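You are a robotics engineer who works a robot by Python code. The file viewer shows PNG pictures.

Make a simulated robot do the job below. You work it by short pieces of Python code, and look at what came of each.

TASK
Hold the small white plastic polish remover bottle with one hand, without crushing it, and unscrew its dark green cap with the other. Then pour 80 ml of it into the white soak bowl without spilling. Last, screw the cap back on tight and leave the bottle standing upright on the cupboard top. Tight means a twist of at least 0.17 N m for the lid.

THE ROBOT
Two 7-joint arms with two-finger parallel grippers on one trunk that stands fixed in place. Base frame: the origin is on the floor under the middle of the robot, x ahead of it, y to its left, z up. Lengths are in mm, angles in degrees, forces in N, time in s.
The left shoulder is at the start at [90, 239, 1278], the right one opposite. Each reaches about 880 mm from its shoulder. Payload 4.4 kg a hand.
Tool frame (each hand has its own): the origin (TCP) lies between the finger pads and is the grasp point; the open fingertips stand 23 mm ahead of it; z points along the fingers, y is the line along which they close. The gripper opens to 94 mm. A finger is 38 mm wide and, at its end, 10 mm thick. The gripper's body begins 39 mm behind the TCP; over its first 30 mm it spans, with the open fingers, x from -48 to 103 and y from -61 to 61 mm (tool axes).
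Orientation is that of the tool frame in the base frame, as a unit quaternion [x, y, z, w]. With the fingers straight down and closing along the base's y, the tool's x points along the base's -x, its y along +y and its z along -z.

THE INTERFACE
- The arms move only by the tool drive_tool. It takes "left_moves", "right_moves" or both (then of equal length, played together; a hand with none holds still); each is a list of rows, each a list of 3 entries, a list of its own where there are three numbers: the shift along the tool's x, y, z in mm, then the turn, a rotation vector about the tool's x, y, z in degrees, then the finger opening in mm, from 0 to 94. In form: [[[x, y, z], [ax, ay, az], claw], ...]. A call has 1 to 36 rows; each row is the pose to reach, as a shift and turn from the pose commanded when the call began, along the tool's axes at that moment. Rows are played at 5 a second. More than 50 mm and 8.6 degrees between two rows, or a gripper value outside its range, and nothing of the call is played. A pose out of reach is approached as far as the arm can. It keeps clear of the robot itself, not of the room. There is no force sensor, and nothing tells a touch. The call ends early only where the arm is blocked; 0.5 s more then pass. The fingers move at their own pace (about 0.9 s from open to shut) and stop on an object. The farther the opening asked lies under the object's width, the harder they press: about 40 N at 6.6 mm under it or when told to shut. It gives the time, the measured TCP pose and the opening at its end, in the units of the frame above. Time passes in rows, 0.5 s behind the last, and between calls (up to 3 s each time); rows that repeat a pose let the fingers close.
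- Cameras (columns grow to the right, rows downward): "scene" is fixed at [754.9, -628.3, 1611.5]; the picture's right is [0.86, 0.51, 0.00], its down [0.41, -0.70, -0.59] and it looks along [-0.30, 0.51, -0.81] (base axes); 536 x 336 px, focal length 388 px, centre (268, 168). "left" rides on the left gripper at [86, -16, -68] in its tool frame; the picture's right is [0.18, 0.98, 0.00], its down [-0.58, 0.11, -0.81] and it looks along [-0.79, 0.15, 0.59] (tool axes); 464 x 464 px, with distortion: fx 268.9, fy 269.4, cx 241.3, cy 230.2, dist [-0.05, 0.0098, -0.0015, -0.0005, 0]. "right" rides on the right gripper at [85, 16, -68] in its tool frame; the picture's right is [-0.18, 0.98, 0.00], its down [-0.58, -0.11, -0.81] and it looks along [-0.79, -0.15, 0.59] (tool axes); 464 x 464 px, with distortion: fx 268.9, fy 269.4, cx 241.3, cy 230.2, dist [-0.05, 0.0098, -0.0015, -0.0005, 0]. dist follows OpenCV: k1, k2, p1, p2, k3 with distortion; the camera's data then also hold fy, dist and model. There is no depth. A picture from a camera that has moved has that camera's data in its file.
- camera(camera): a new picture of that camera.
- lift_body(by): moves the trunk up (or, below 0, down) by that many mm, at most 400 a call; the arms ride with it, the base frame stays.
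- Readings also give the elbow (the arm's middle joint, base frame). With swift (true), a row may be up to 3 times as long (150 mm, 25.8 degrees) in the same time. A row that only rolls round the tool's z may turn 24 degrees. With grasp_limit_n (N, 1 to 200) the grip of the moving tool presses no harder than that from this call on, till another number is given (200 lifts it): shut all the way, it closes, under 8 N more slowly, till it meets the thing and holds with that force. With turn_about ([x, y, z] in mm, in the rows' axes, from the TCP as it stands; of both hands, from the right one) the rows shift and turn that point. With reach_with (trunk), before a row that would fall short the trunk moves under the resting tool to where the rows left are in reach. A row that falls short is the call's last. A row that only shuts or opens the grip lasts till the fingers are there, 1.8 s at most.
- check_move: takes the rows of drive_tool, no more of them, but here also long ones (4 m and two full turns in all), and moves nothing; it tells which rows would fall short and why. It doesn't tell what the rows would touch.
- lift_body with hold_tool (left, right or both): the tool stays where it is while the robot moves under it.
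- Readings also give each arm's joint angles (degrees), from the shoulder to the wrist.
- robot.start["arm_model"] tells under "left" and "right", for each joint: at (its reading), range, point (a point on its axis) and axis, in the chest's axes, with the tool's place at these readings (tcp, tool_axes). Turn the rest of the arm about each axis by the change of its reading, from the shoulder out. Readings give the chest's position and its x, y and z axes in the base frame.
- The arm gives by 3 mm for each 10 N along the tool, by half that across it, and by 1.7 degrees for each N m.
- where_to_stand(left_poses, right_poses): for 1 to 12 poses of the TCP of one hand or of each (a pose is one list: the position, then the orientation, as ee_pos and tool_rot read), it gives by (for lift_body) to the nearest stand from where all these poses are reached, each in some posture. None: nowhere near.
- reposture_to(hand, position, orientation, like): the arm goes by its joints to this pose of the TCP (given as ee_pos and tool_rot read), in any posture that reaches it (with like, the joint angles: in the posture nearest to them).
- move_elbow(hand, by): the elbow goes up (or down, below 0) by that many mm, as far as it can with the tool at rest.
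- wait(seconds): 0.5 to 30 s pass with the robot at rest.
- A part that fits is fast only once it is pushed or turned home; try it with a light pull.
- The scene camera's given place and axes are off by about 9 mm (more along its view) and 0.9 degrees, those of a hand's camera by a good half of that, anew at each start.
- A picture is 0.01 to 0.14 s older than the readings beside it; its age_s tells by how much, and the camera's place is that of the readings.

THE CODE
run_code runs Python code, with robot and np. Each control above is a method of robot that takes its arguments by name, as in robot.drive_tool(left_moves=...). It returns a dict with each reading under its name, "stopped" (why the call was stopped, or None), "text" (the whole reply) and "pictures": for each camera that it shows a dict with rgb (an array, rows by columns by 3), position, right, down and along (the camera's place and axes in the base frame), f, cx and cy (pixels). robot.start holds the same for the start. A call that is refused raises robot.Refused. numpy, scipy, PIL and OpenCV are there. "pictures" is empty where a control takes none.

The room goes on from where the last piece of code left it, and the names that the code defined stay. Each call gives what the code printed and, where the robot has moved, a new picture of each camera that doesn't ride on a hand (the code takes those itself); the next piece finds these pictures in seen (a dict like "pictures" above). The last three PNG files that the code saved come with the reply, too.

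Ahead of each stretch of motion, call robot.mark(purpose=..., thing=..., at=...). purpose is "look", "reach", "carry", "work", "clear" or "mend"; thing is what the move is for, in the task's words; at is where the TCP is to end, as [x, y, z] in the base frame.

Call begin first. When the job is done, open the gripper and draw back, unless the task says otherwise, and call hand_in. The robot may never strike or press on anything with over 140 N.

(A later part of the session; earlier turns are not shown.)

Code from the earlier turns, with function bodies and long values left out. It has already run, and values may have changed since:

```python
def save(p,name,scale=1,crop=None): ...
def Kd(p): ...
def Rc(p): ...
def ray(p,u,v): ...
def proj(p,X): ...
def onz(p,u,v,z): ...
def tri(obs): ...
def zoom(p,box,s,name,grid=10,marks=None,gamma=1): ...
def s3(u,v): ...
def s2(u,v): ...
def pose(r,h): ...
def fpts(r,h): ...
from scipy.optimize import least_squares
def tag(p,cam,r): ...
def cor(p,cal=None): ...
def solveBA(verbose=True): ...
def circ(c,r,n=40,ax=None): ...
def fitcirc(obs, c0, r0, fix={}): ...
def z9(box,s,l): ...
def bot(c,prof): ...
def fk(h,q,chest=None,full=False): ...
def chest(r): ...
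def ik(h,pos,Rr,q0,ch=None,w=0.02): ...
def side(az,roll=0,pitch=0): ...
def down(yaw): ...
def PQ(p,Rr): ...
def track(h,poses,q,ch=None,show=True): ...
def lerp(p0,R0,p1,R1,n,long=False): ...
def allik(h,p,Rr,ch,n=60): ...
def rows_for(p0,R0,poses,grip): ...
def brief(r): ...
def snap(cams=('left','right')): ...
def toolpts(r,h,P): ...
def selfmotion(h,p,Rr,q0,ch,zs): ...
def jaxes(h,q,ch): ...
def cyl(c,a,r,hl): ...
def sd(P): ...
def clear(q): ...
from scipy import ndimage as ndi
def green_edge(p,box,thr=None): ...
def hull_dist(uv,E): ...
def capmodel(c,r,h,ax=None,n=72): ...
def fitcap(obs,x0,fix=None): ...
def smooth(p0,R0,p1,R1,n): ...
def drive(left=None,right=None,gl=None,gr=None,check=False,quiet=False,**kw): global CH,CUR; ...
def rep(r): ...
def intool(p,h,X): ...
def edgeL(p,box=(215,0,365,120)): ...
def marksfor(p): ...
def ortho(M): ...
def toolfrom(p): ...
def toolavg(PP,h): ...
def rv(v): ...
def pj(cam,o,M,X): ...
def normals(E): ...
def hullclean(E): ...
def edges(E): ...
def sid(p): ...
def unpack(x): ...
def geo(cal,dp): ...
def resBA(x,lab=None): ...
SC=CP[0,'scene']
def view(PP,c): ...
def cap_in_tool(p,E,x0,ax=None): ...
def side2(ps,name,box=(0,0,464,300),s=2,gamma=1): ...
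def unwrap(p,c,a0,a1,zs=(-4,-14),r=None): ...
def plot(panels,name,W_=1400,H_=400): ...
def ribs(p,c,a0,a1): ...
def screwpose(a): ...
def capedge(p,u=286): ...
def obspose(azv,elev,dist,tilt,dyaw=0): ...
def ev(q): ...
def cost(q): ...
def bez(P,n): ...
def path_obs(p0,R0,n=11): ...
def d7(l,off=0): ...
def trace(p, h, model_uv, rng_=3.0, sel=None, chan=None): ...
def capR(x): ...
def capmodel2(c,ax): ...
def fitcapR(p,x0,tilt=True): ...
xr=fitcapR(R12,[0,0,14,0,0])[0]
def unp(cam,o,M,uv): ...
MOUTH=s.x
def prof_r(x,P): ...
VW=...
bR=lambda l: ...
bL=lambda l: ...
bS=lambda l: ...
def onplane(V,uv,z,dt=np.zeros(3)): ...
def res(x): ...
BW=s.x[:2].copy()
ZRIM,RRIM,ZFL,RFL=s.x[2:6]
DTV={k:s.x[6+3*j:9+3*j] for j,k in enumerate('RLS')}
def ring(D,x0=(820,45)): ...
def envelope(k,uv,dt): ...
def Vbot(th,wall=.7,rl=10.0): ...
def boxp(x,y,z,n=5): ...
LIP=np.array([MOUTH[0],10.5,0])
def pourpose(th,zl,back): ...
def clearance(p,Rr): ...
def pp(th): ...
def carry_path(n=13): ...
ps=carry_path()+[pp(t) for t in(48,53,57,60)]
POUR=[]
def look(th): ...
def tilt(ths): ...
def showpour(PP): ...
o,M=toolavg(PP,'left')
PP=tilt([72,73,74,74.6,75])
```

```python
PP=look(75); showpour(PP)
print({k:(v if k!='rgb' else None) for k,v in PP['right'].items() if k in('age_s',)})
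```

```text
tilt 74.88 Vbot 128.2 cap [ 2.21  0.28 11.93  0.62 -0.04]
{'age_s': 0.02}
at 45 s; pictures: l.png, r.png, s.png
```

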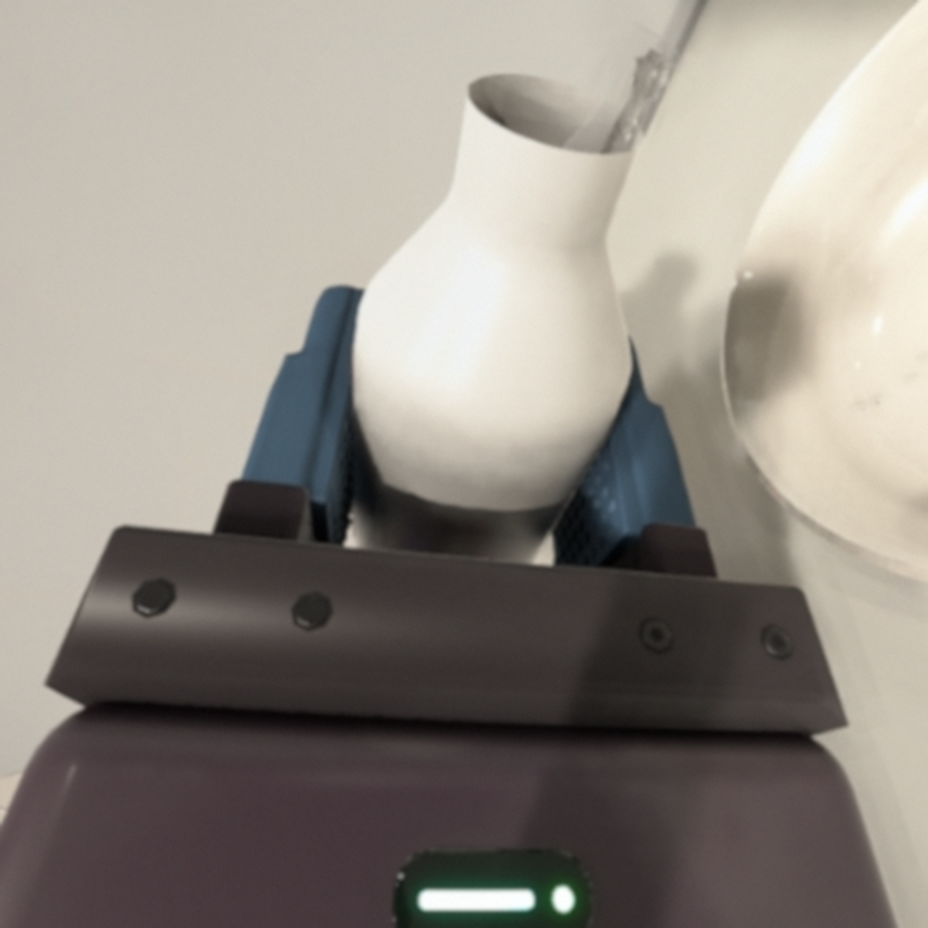

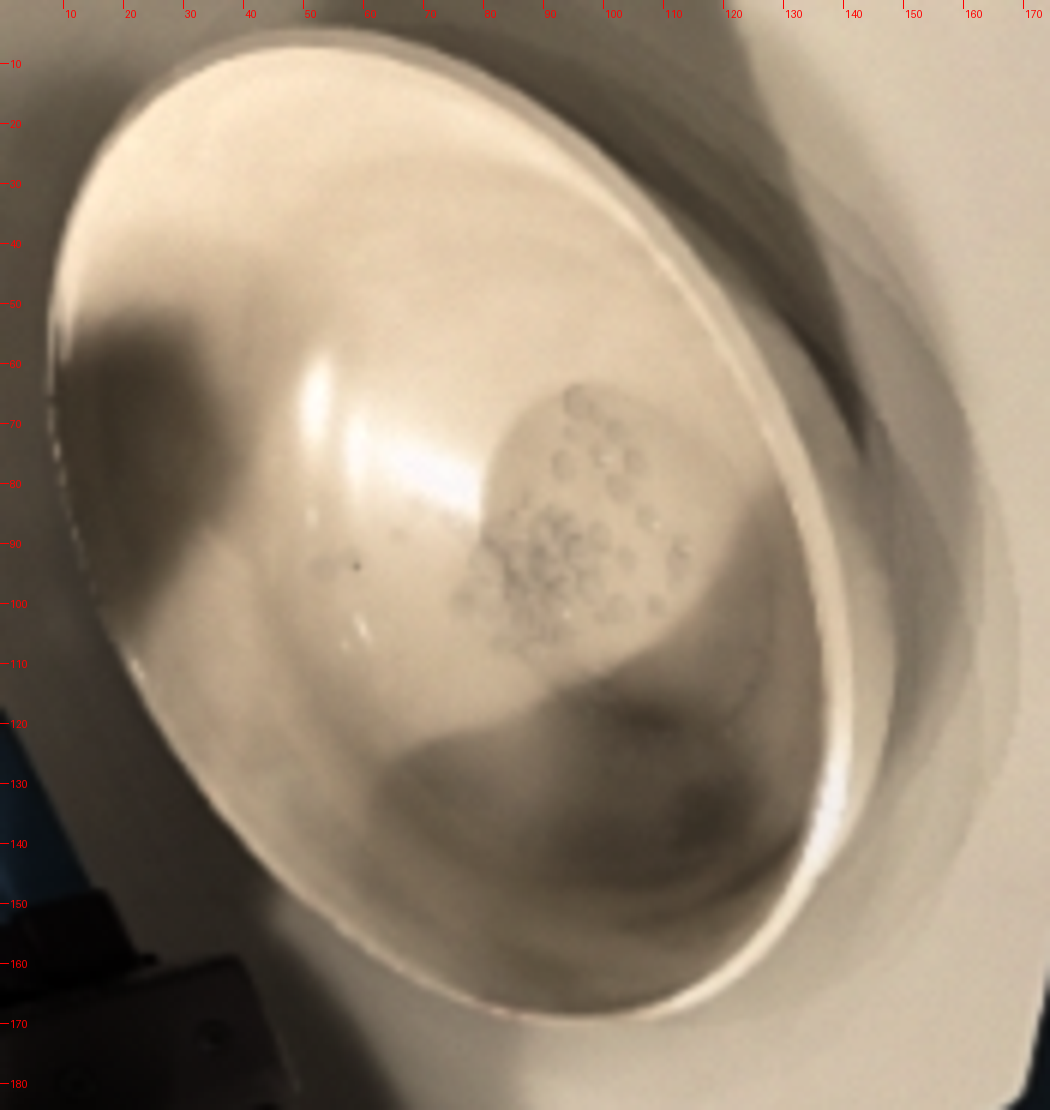

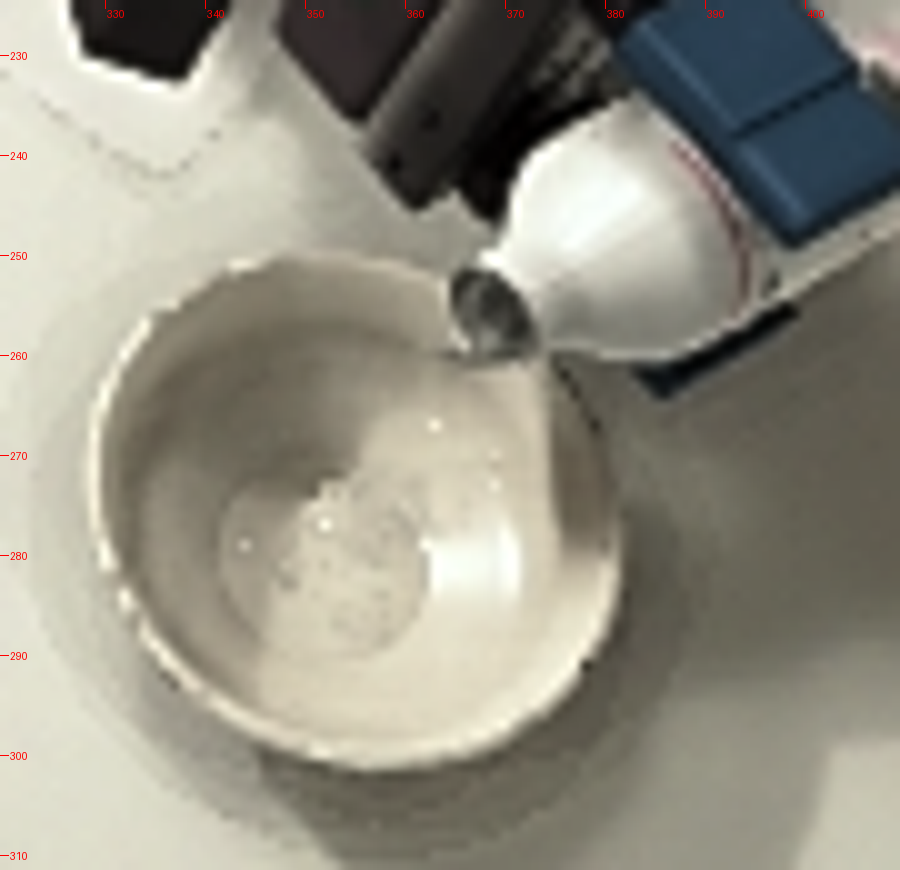

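```python
PP=tilt(list(np.linspace(75,81,11)[1:])+[81,81]); showpour(PP)
```

```text
t 47.4 stopped None []
  left [ 809.3 -195.9  890.9] err [ 0.54 -1.15  0.08] rot err(base) [ 0.2   0.01 -0.04] gap 45.8 q [134.9, 15.5, -124.7, 78.2, -5.5, -62.3, -118.7] elbow [581.5, 126.6, 1124.4]
  right [ 662.5 -377.3  936.5] err [ 1.57  2.84 -2.12] rot err(base) [-0.12 -0.38  0.38] gap 26.5 q [88.8, 103.7, -58.9, 124.1, 74.9, -63.6, -101.7] elbow [334.2, -590.9, 1148.9]
tilt 81.11 Vbot 92.7 cap [ 2.26  0.3  11.96  0.81 -0.48]
at 48 s; pictures: scene, l.png, r.png, s.png
```

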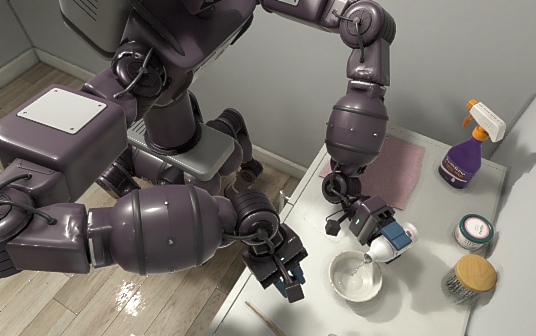

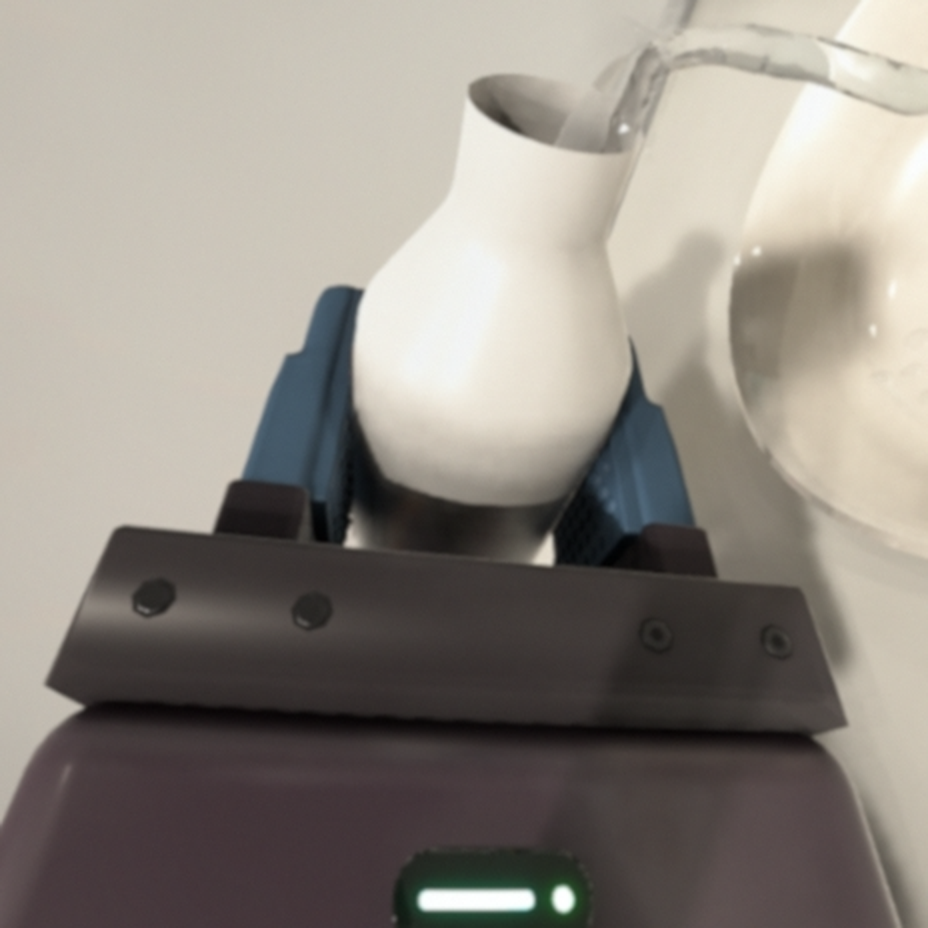

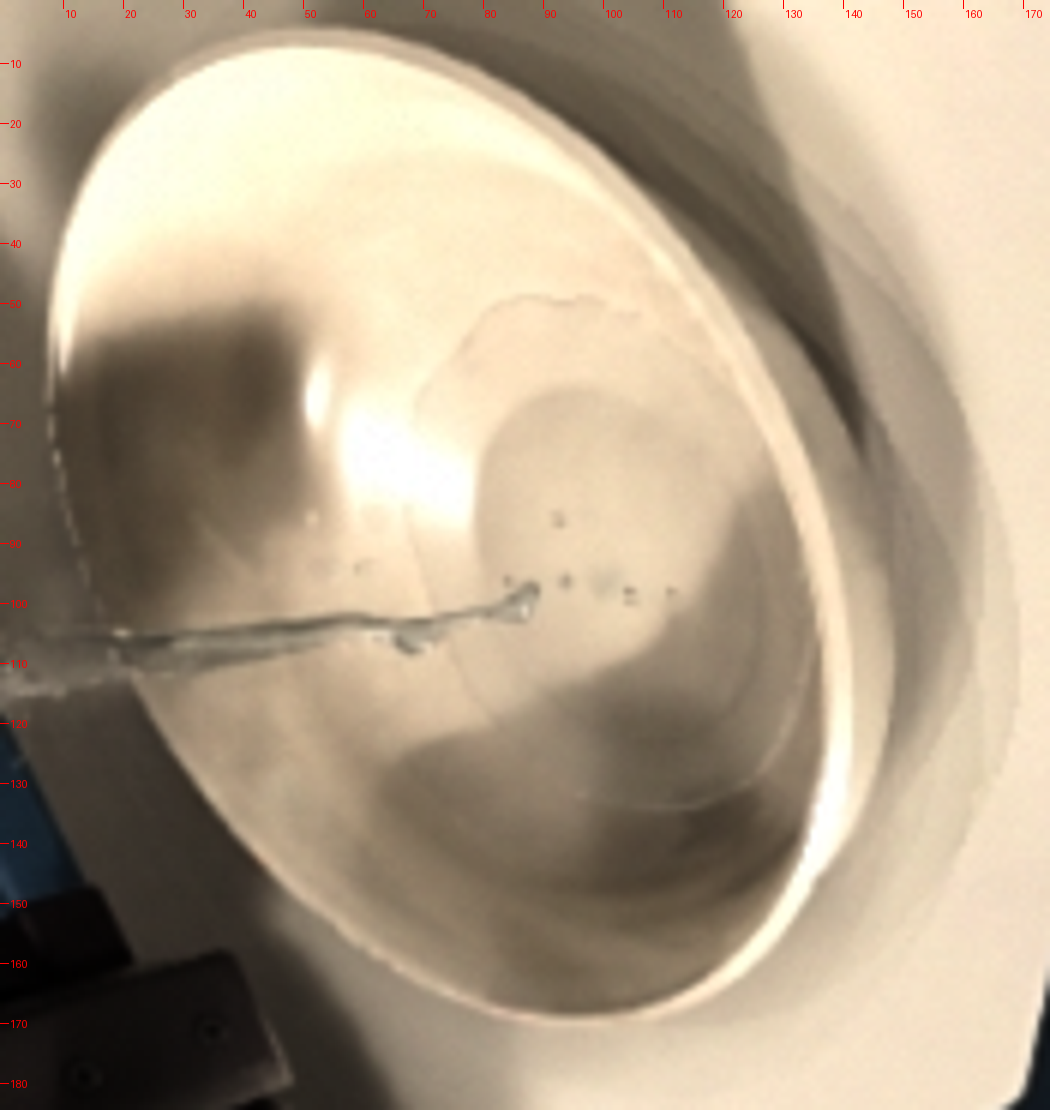

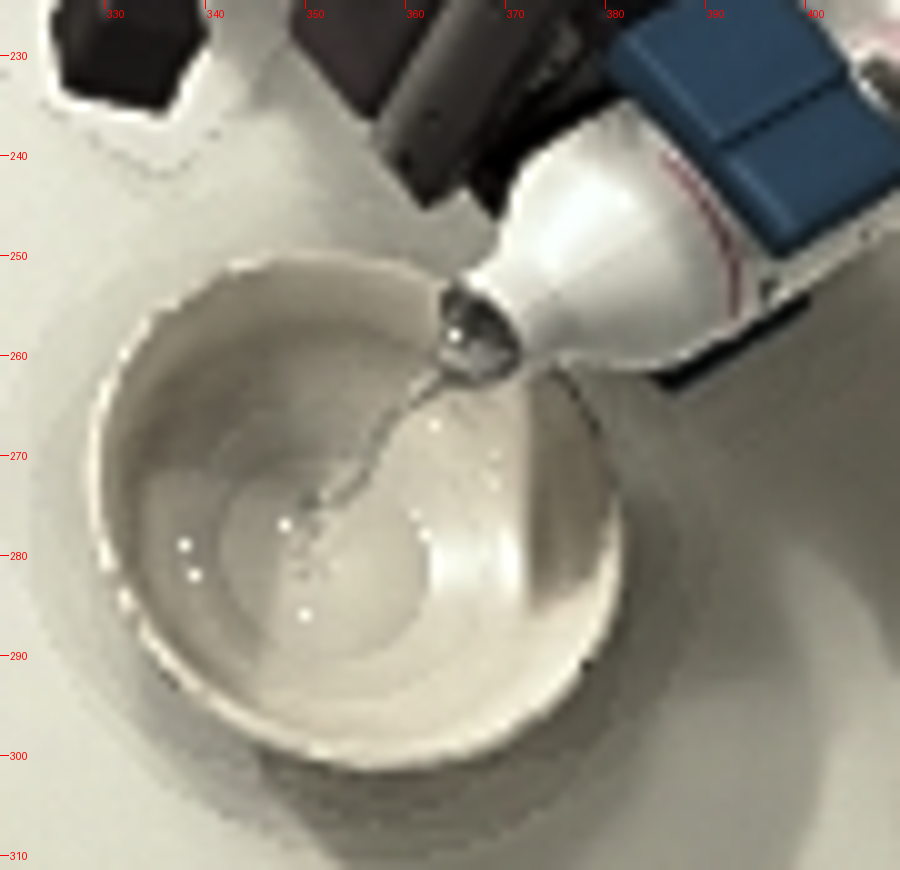

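```python
VR=(VW['R'][1]+DTV['R'],VW['R'][2])
def gray(p): return p['rgb'].astype(float).mean(2)
def ridge(p,s1=.7,s2=1.8):
    g=np.log(gray(p)[:200,:200]+5); return ndi.gaussian_filter(g,s1)-ndi.gaussian_filter(g,s2)
ANG=np.radians(np.arange(0,360,2.))
def ringpts(z,r): return np.stack([BW[0]+r*np.cos(ANG),BW[1]+r*np.sin(ANG),z+0*ANG],1)
def visible(X,o):
    t=(ZRIM-X[:,2])/(o[2]-X[:,2]); Y=X+(o-X)*t[:,None]; return np.hypot(*(Y[:,:2]-BW).T)<49
def polar(p,z,rs,V=None,cam='right',img=None):
    o,M=V or VR; img=ridge(p) if img is None else img; out=[]
    for r in rs:
        X=ringpts(z,r); uv=pj(cam,o,M,X); v=ndi.map_coordinates(img,[uv[:,1],uv[:,0]],order=3); v[~visible(X,o)]=0; out.append(v)
    return np.array(out)
def ringscore(p,zs,rs,img=None):
    img=ridge(p) if img is None else img; sc=np.zeros((len(zs),len(rs))); img=ndi.spline_filter(np.clip(img,-.012,.012))
    for i,z in enumerate(zs):
        for j,r in enumerate(rs):
            X=ringpts(z,r); uv=pj('right',*VR,X); v=ndi.map_coordinates(img,[uv[:,1],uv[:,0]],order=3,prefilter=False); vis=visible(X,VR[0]); v[~vis]=0
            sc[i,j]=np.abs(ndi.uniform_filter1d(v,11,mode='wrap')).sum()/max(vis.sum(),60)
    return sc*1000
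def peaks(sc,zs,rs,n=4):
    m=(sc==ndi.maximum_filter(sc,7)); I=np.argwhere(m); I=I[np.argsort(-sc[m])][:n]; return [(round(zs[i],2),round(rs[j],2),round(sc[i,j],2)) for i,j in I]
def ridgeimg(p,name,marks=None,img=None,gain=5000):
    a=np.clip(128+gain*(ridge(p) if img is None else img),0,255).astype(np.uint8); zoom({'rgb':np.dstack([a]*3)},(0,0,160,180),6,name,marks=marks)
PA=POUR[-1]; PB=look(81)
zs=np.arange(804,822,.25); rs=np.arange(20,45,.25)
for P_ in(POUR[1],PA,PB): print([tuple(map(float,k)) for k in peaks(ringscore(P_['right'],zs,rs),zs,rs)])
ridgeimg(PB['right'],'s.png'); zoom(PB['right'],(0,0,175,185),6,'r.png',gamma=1.8); save(PB['left'],'l.png',1.5)
```

```text
tilt 81.1 Vbot 92.8 cap [ 2.19  0.26 11.9   0.55  0.13]
[(804.5, 21.75, 7.68), (806.75, 23.25, 6.51), (818.75, 39.5, 4.06), (821.5, 40.0, 4.01)]
[(809.25, 23.0, 7.81), (806.75, 21.75, 6.72), (811.75, 31.75, 6.48), (809.0, 21.0, 6.28)]
[(809.75, 23.25, 7.98), (813.5, 36.75, 7.72), (807.25, 22.0, 7.25), (812.75, 38.75, 6.83)]
at 51 s; pictures: s.png, r.png, l.png
```

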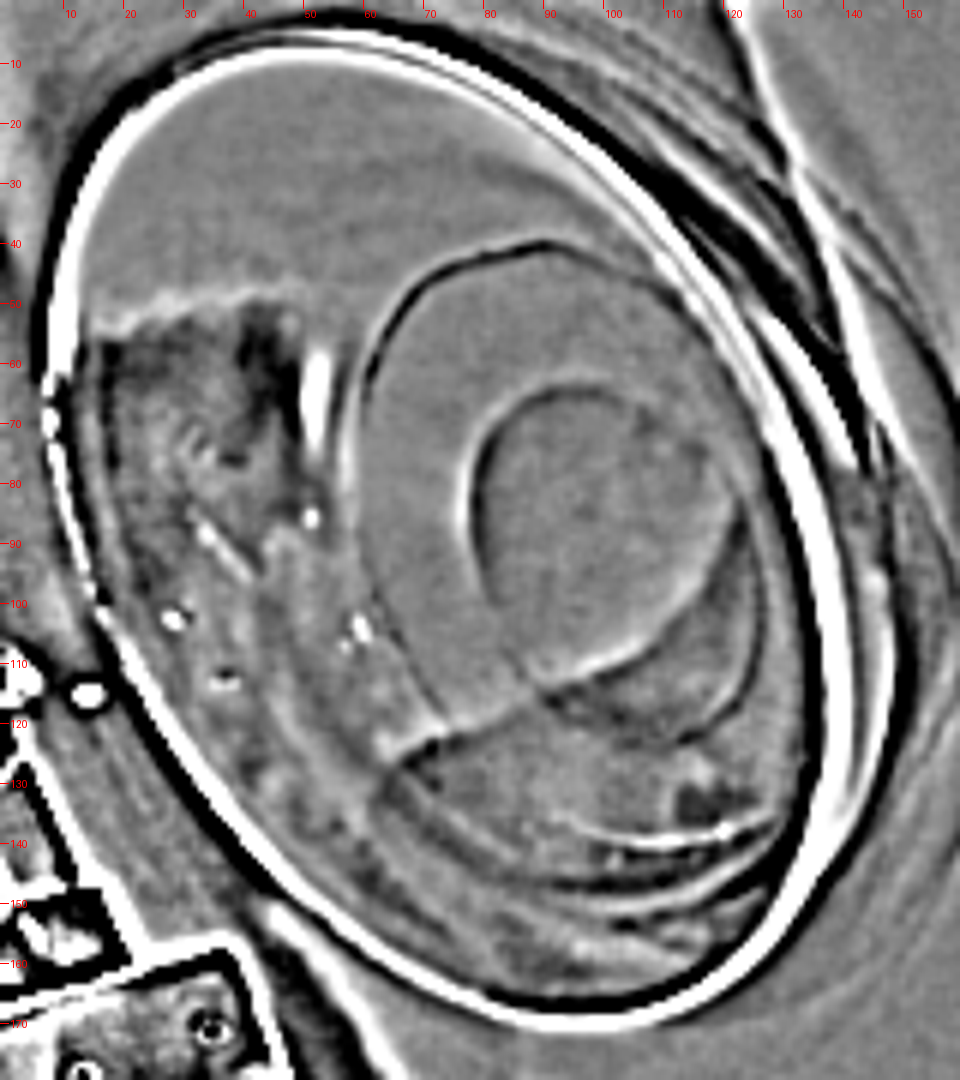

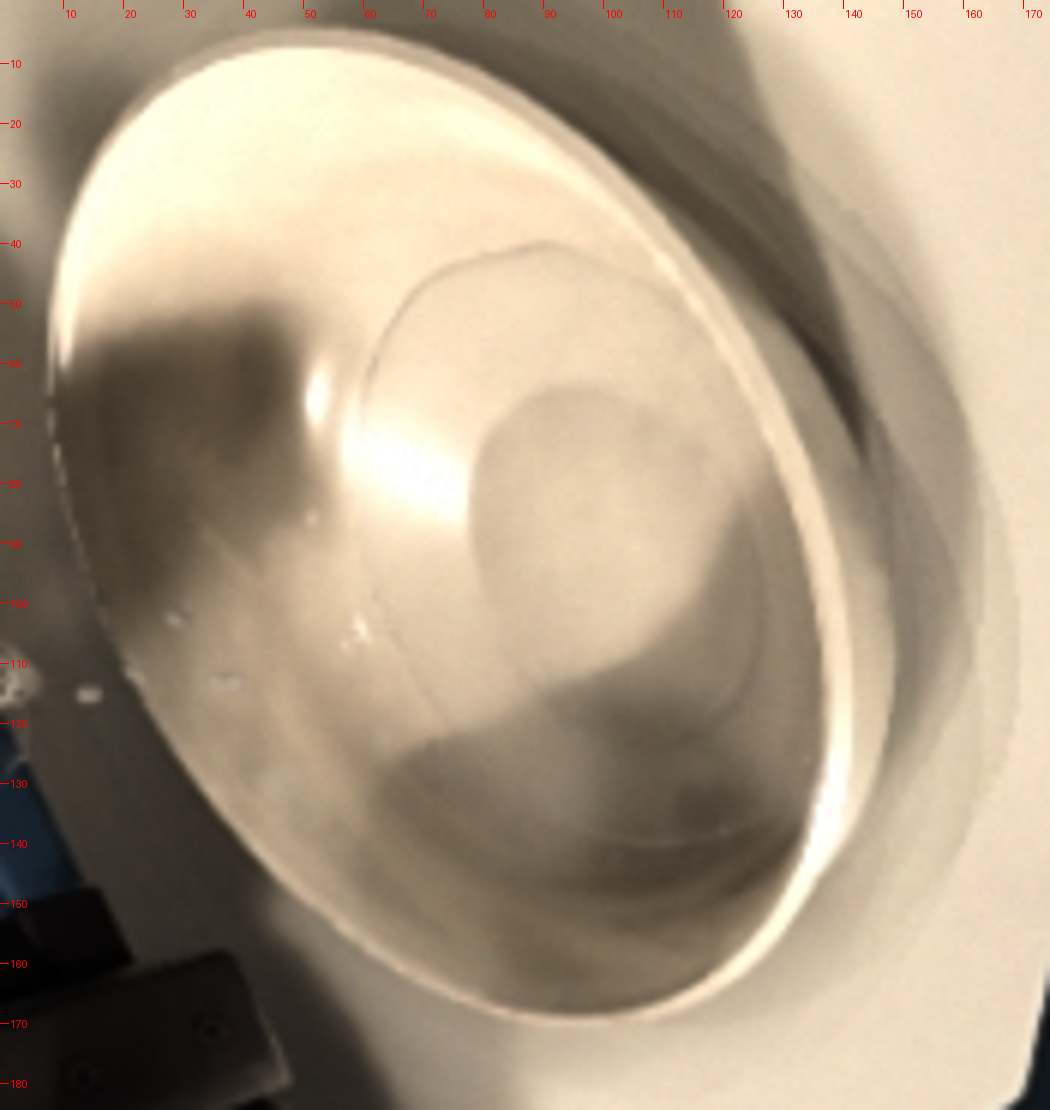

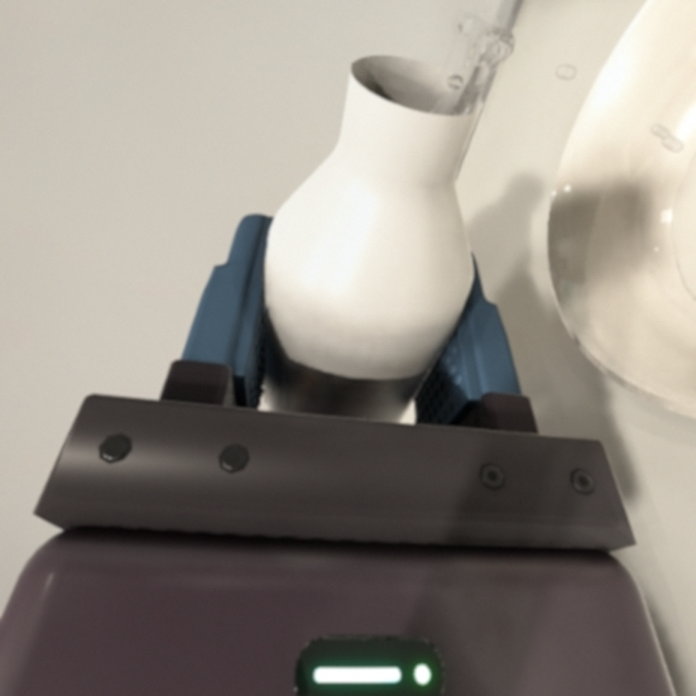

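```python
PP=tilt(list(np.linspace(81,87,11)[1:])+[87,87]); 
zs=np.arange(811,828,.25); rs=np.arange(33,48,.25)
def pk(P_): return [tuple(map(float,k)) for k in peaks(ringscore(P_['right'],zs,rs),zs,rs)]
print(pk(PP)); ridgeimg(PP['right'],'s.png'); zoom(PP['right'],(0,0,175,185),6,'r.png',gamma=1.8); save(PP['left'],'l.png',1.5)
```

```text
t 53.8 stopped None []
  left [ 808.1 -194.8  891.3] err [-0.49  0.28  1.08] rot err(base) [ 0.08 -0.12  0.03] gap 45.7 q [134.2, 16.1, -123.5, 78.4, -6.3, -62.4, -125.8] elbow [585.4, 129.4, 1121.1]
  right [ 662.3 -377.   937. ] err [ 1.37  3.14 -1.62] rot err(base) [-0.15 -0.49  0.37] gap 26.5 q [88.8, 103.7, -58.9, 124.1, 74.9, -63.6, -101.7] elbow [334.2, -590.9, 1148.9]
tilt 87.08 Vbot 56.2 cap [ 2.28  0.32 11.97  0.91 -0.65]
[(819.25, 43.5, 5.86), (824.75, 44.25, 5.31), (825.25, 42.75, 5.19), (822.0, 43.25, 5.08)]
at 54 s; pictures: scene, s.png, r.png, l.png
```

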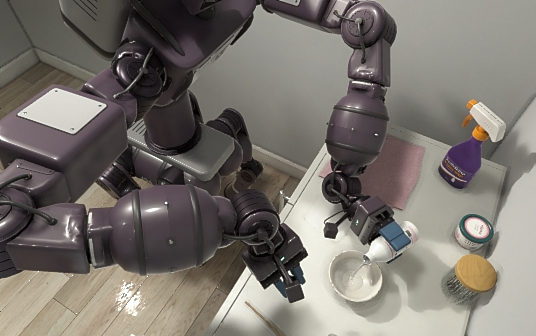

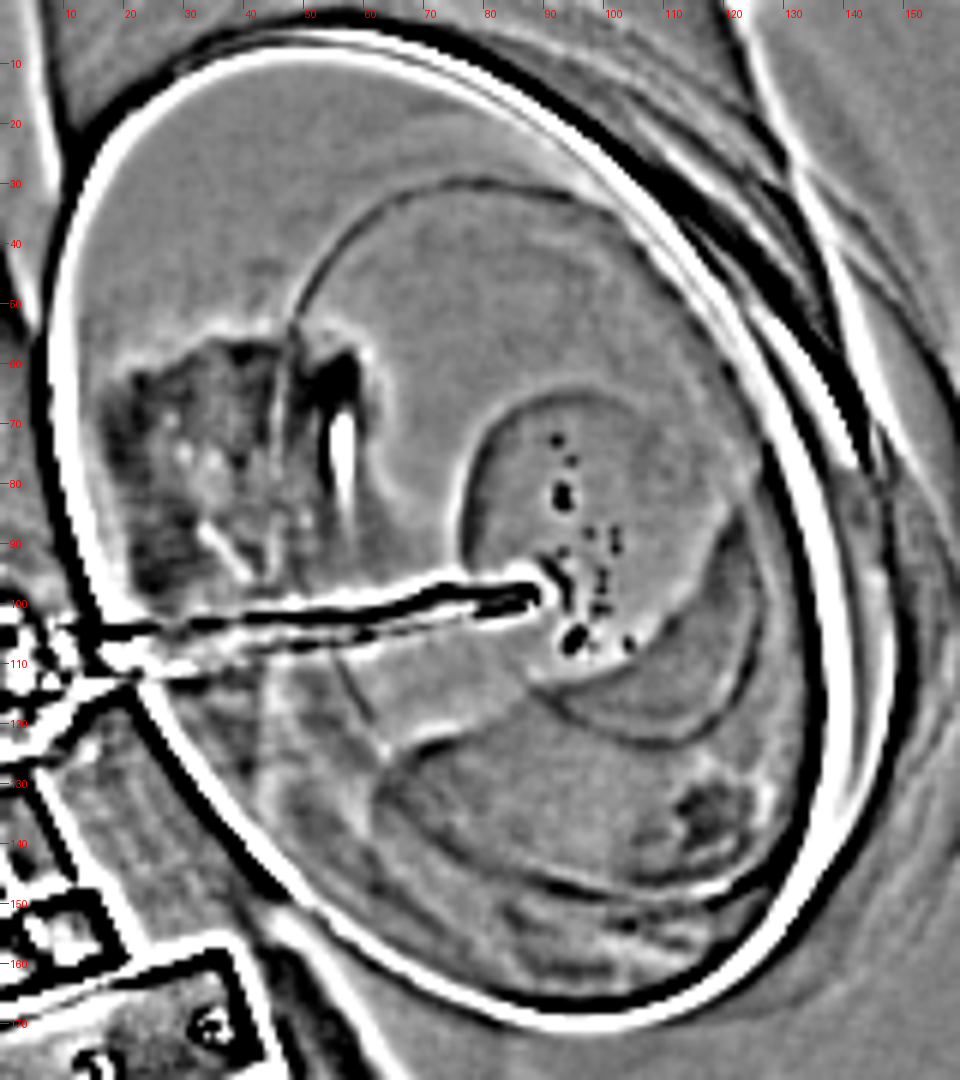

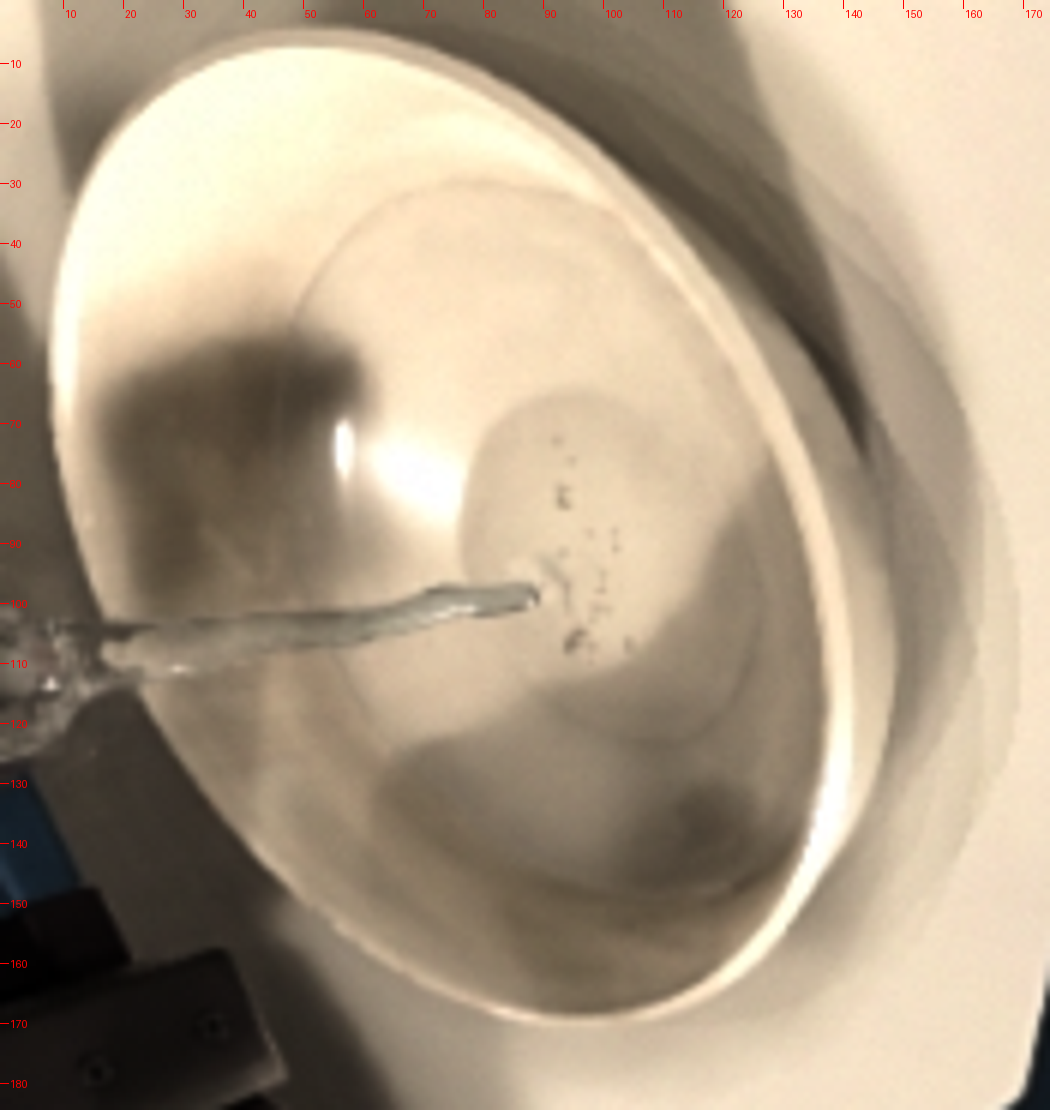

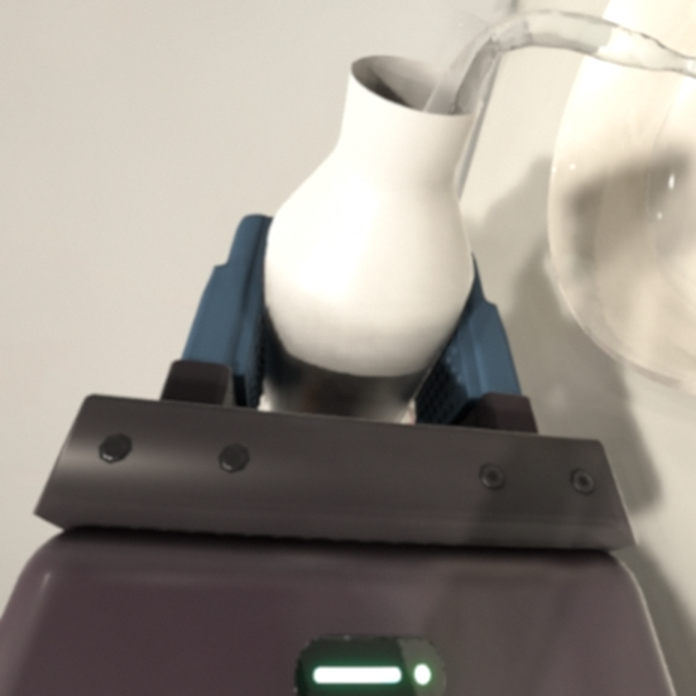

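```python
PC=POUR[-1]; PD=look(87)
zs=np.arange(816,828,.25); rs=np.arange(40,48,.25)
print(pk(PD)); ridgeimg(PD['right'],'s.png'); zoom(PD['right'],(0,0,175,185),6,'r.png',gamma=1.8); zoom(PD['left'],(230,0,464,280),4,'l.png',gamma=1.5)
```

```text
tilt 87.08 Vbot 56.3 cap [ 2.19  0.25 11.9   0.41  0.15]
[(821.25, 46.5, 7.25), (822.5, 44.75, 6.86), (827.25, 41.0, 5.13), (822.5, 40.0, 4.0)]
at 57 s; pictures: s.png, r.png, l.png
```

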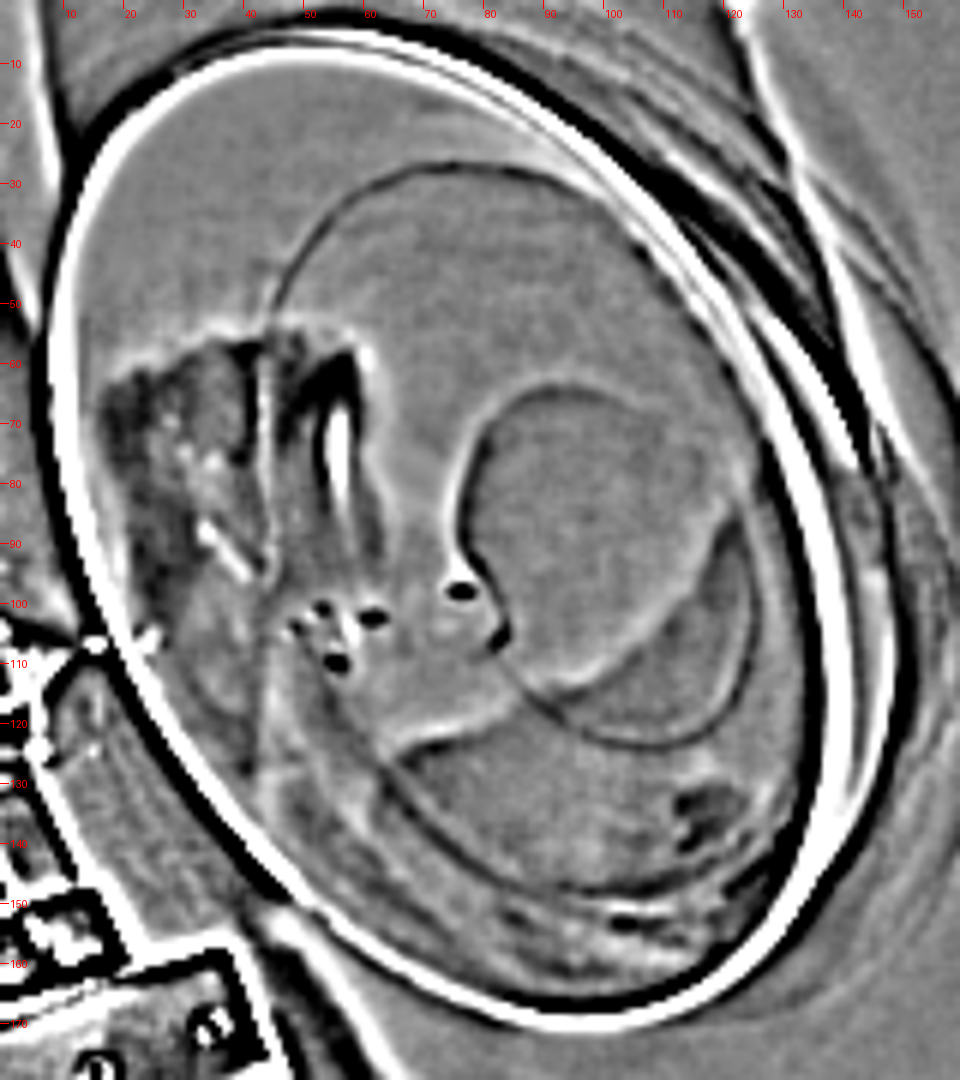

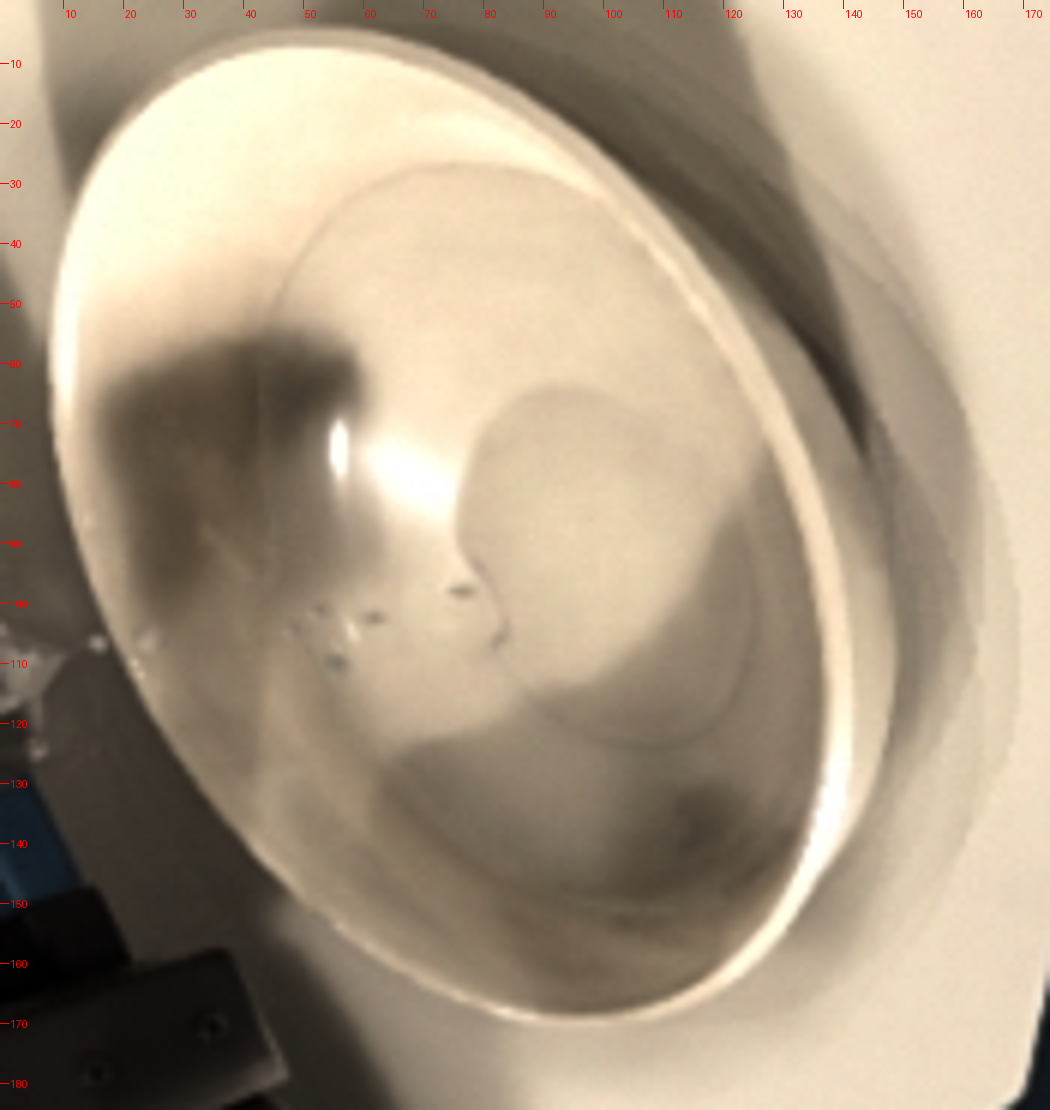

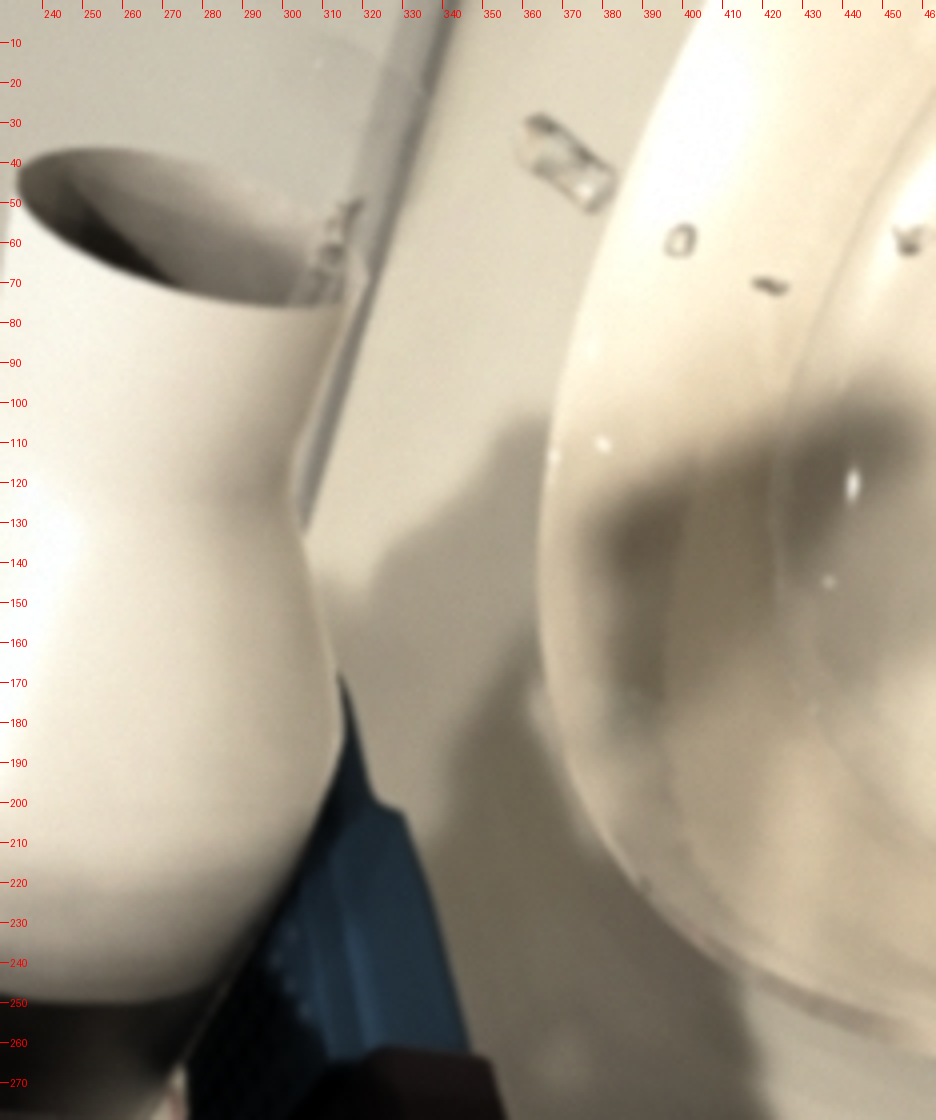

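```python
b6=lambda l:z9((0,0),6,l)
RG={'A':b6([(523,296),(480,322),(450,362),(418,400),(410,510),(430,590),(465,680),(495,720),(590,300),(640,315),(690,355),(600,800),(660,810),(730,798),(785,750),(810,670)]),
'B':b6([(545,245),(480,256),(430,283),(390,335),(366,395),(361,490),(372,590),(405,650),(440,705),(620,278),(665,293),(570,822),(620,838),(680,840),(760,820)]),
'C':b6([(470,183),(400,196),(340,248),(297,315),(283,385),(277,470),(336,660),(372,718),(540,192),(590,207),(610,903),(660,907),(720,893)]),
'D':b6([(455,165),(400,174),(350,202),(300,260),(273,320),(264,400),(266,490),(272,560),(520,171),(575,190),(600,904),(650,910),(700,905)])}
def edge_trace(p,cam,V,z,r,w=2.5,kind='step'):
    X=ringpts(z,r); uv=pj(cam,*V,X); n=pj(cam,*V,ringpts(z,r+1))-uv; n/=np.linalg.norm(n,axis=1)[:,None]
    g=np.log(gray(p)+5); t=np.arange(-w,w+.01,.1); out=[]
    if kind!='step': g=ndi.gaussian_filter(g,.7)-ndi.gaussian_filter(g,1.8)
    for e,nn in zip(uv,n):
        if min(e)<3 or max(e)>460: continue
        v=ndi.map_coordinates(g,[e[1]+t*nn[1],e[0]+t*nn[0]],order=3)
        dv=-np.gradient(v) if kind=='step' else -v; i=np.argmax(dv)
        if 0<i<len(t)-1 and dv[i]>(.004 if kind=='step' else .004): out.append(e+t[i]*nn)
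    return np.array(out)
rimE=edge_trace(PD['right'],'right',VR,ZRIM,RRIM); floE=edge_trace(POUR[1]['right'],'right',VR,ZFL,RFL,2,'ridge')
def tordist(cam,V,uv,c,z,R_,a):
    w=unp(cam,*V,uv); t=np.linspace(-12,12,241); t0=(z-V[0][2])/w[:,2]; X=V[0]+w[:,None]*(t0[:,None]+t)[...,None]
    return np.hypot(np.hypot(X[...,0]-c[0],X[...,1]-c[1])-R_,X[...,2]-z).min(1)-a
for a in(.01,1.0,1.6):
    s=least_squares(lambda x:tordist('right',VR,rimE,x[:2],ZRIM,x[2],a),[*BW,RRIM-a-.5],loss='soft_l1',f_scale=.2,diff_step=1e-5); c=s.x[:2]
    print('tube',a,s.x,np.median(np.abs(s.fun)).round(2),len(rimE))
    def rf(uv,c=c):
        s=least_squares(lambda x:np.hypot(*(onplane(('right',)+VR,uv,x[0])[:,:2]-c).T)-x[1],[815,35],loss='soft_l1',f_scale=.3); return np.r_[s.x,np.std(s.fun)]
    print('  floor',rf(floE),{k:rf(v) for k,v in RG.items()})
# left camera: ring D and the rim
b4=lambda l:z9((230,0),4,l)
rimL2=b4([(708,0),(640,140),(580,300),(548,450),(538,570),(552,720),(600,840),(670,930),(760,1000),(860,1040),(935,1058)])
ringL=b4([(935,85),(880,180),(830,290),(795,370),(775,490),(780,600),(815,710),(870,790)])
VL=view(PD,'left'); print(VL[0],np.hypot(*(onplane(('left',)+VL,rimL2,ZRIM)[:,:2]-BW).T))
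for z in(820,822,824): print(z,np.hypot(*(onplane(('left',)+VL,ringL,z)[:,:2]-BW).T))
zoom(PD['right'],(0,0,175,185),6,'r.png',gamma=1.8,marks=rimE); ridgeimg(POUR[1]['right'],'s.png',marks=floE)
```

```text
tube 0.01 [ 769.74 -268.2    55.34] 0.14 167
  floor [805.06  22.04   0.84] {'A': array([809.93,  32.28,   0.69]), 'B': array([812.67,  37.19,   0.53]), 'C': array([819.14,  43.78,   0.39]), 'D': array([821.  ,  45.03,   0.5 ])}
tube 1.0 [ 769.11 -269.6    55.31] 0.26 167
  floor [807.01  21.85   0.86] {'A': array([811.85,  31.96,   0.72]), 'B': array([814.62,  36.82,   0.52]), 'C': array([821.03,  43.33,   0.43]), 'D': array([822.86,  44.54,   0.45])}
tube 1.6 [ 769.5  -268.43   53.36] 0.14 167
  floor [805.53  22.     0.82] {'A': array([810.39,  32.22,   0.66]), 'B': array([813.07,  37.13,   0.55]), 'C': array([819.52,  43.74,   0.36]), 'D': array([821.36,  45.03,   0.55])}
[ 703.88 -239.37  908.5 ] [59.06 59.2  58.98 57.61 56.79 56.25 55.62 55.26 55.12 54.52 54.14]
820 [50.71 50.16 49.22 49.64 47.95 46.4  45.16 44.51]
822 [47.94 47.42 46.59 47.12 45.74 44.57 43.82 43.59]
824 [45.17 44.69 43.98 44.61 43.55 42.79 42.54 42.73]
at 57 s; pictures: r.png, s.png
```

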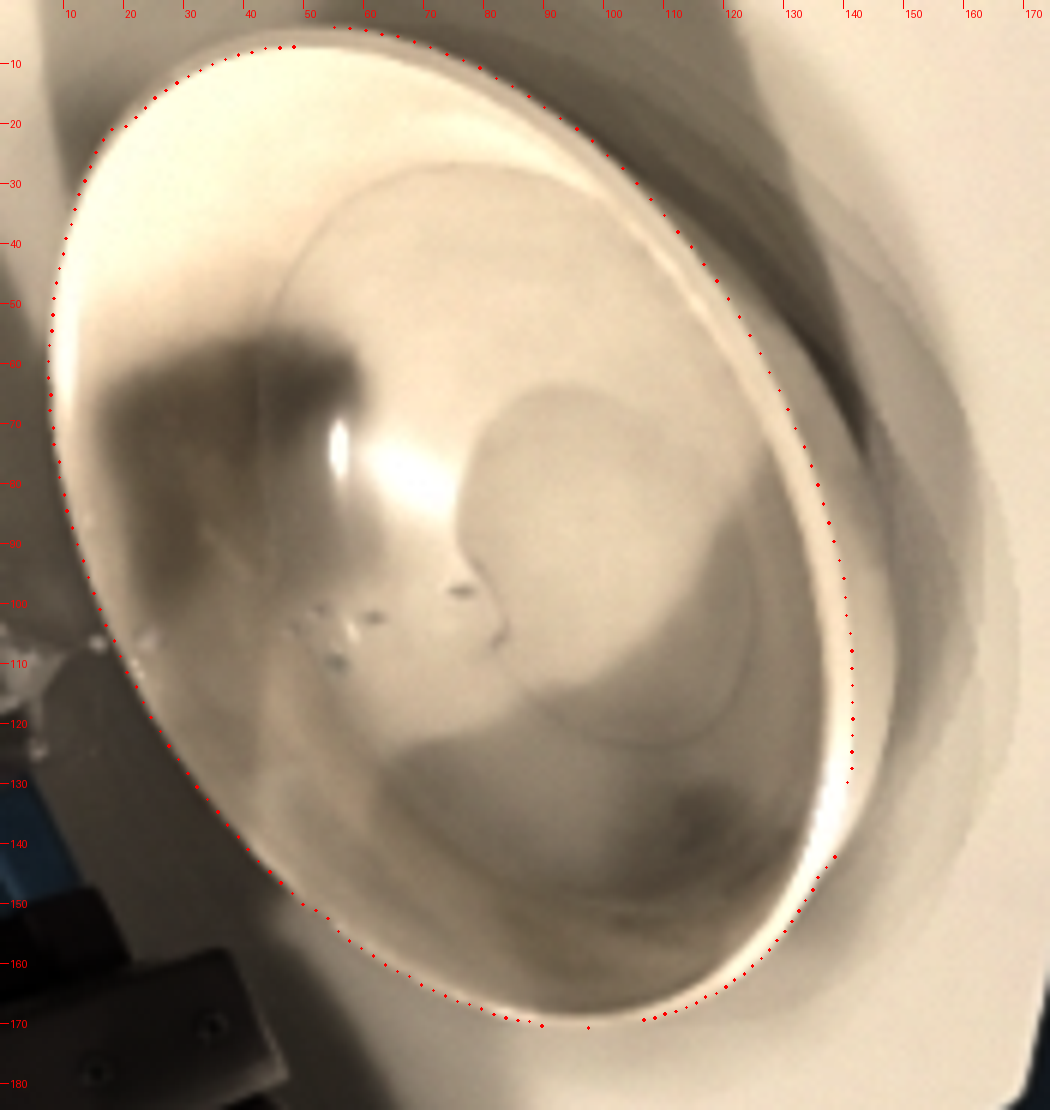

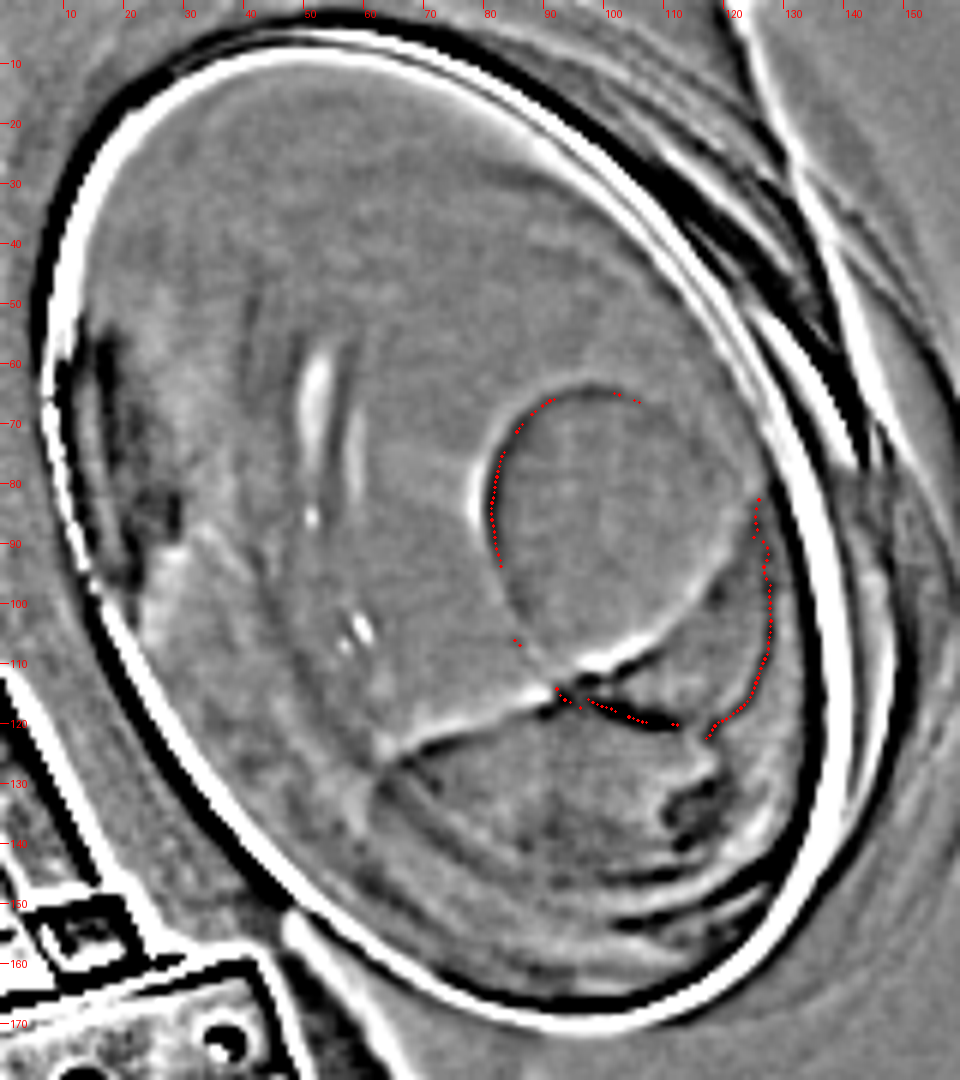

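```python
PE=look(87)
print([(round(P['thm'],1)) for P in POUR])
side2([P['left'] for P in POUR[1:4]],'s.png',(255,0,355,140),5,1.6)
side2([P['left'] for P in POUR[4:7]],'l.png',(255,0,355,140),5,1.6)
side2([P['left'] for P in POUR[7:9]],'r.png',(255,0,355,140),5,1.6)
```

```text
tilt 87.08 Vbot 56.3 cap [ 2.26  0.36 12.    1.11 -0.65]
[np.float64(59.9), np.float64(70.8), np.float64(74.9), np.float64(74.9), np.float64(81.1), np.float64(81.1), np.float64(87.1), np.float64(87.1), np.float64(87.1)]
at 60 s; pictures: s.png, l.png, r.png
```

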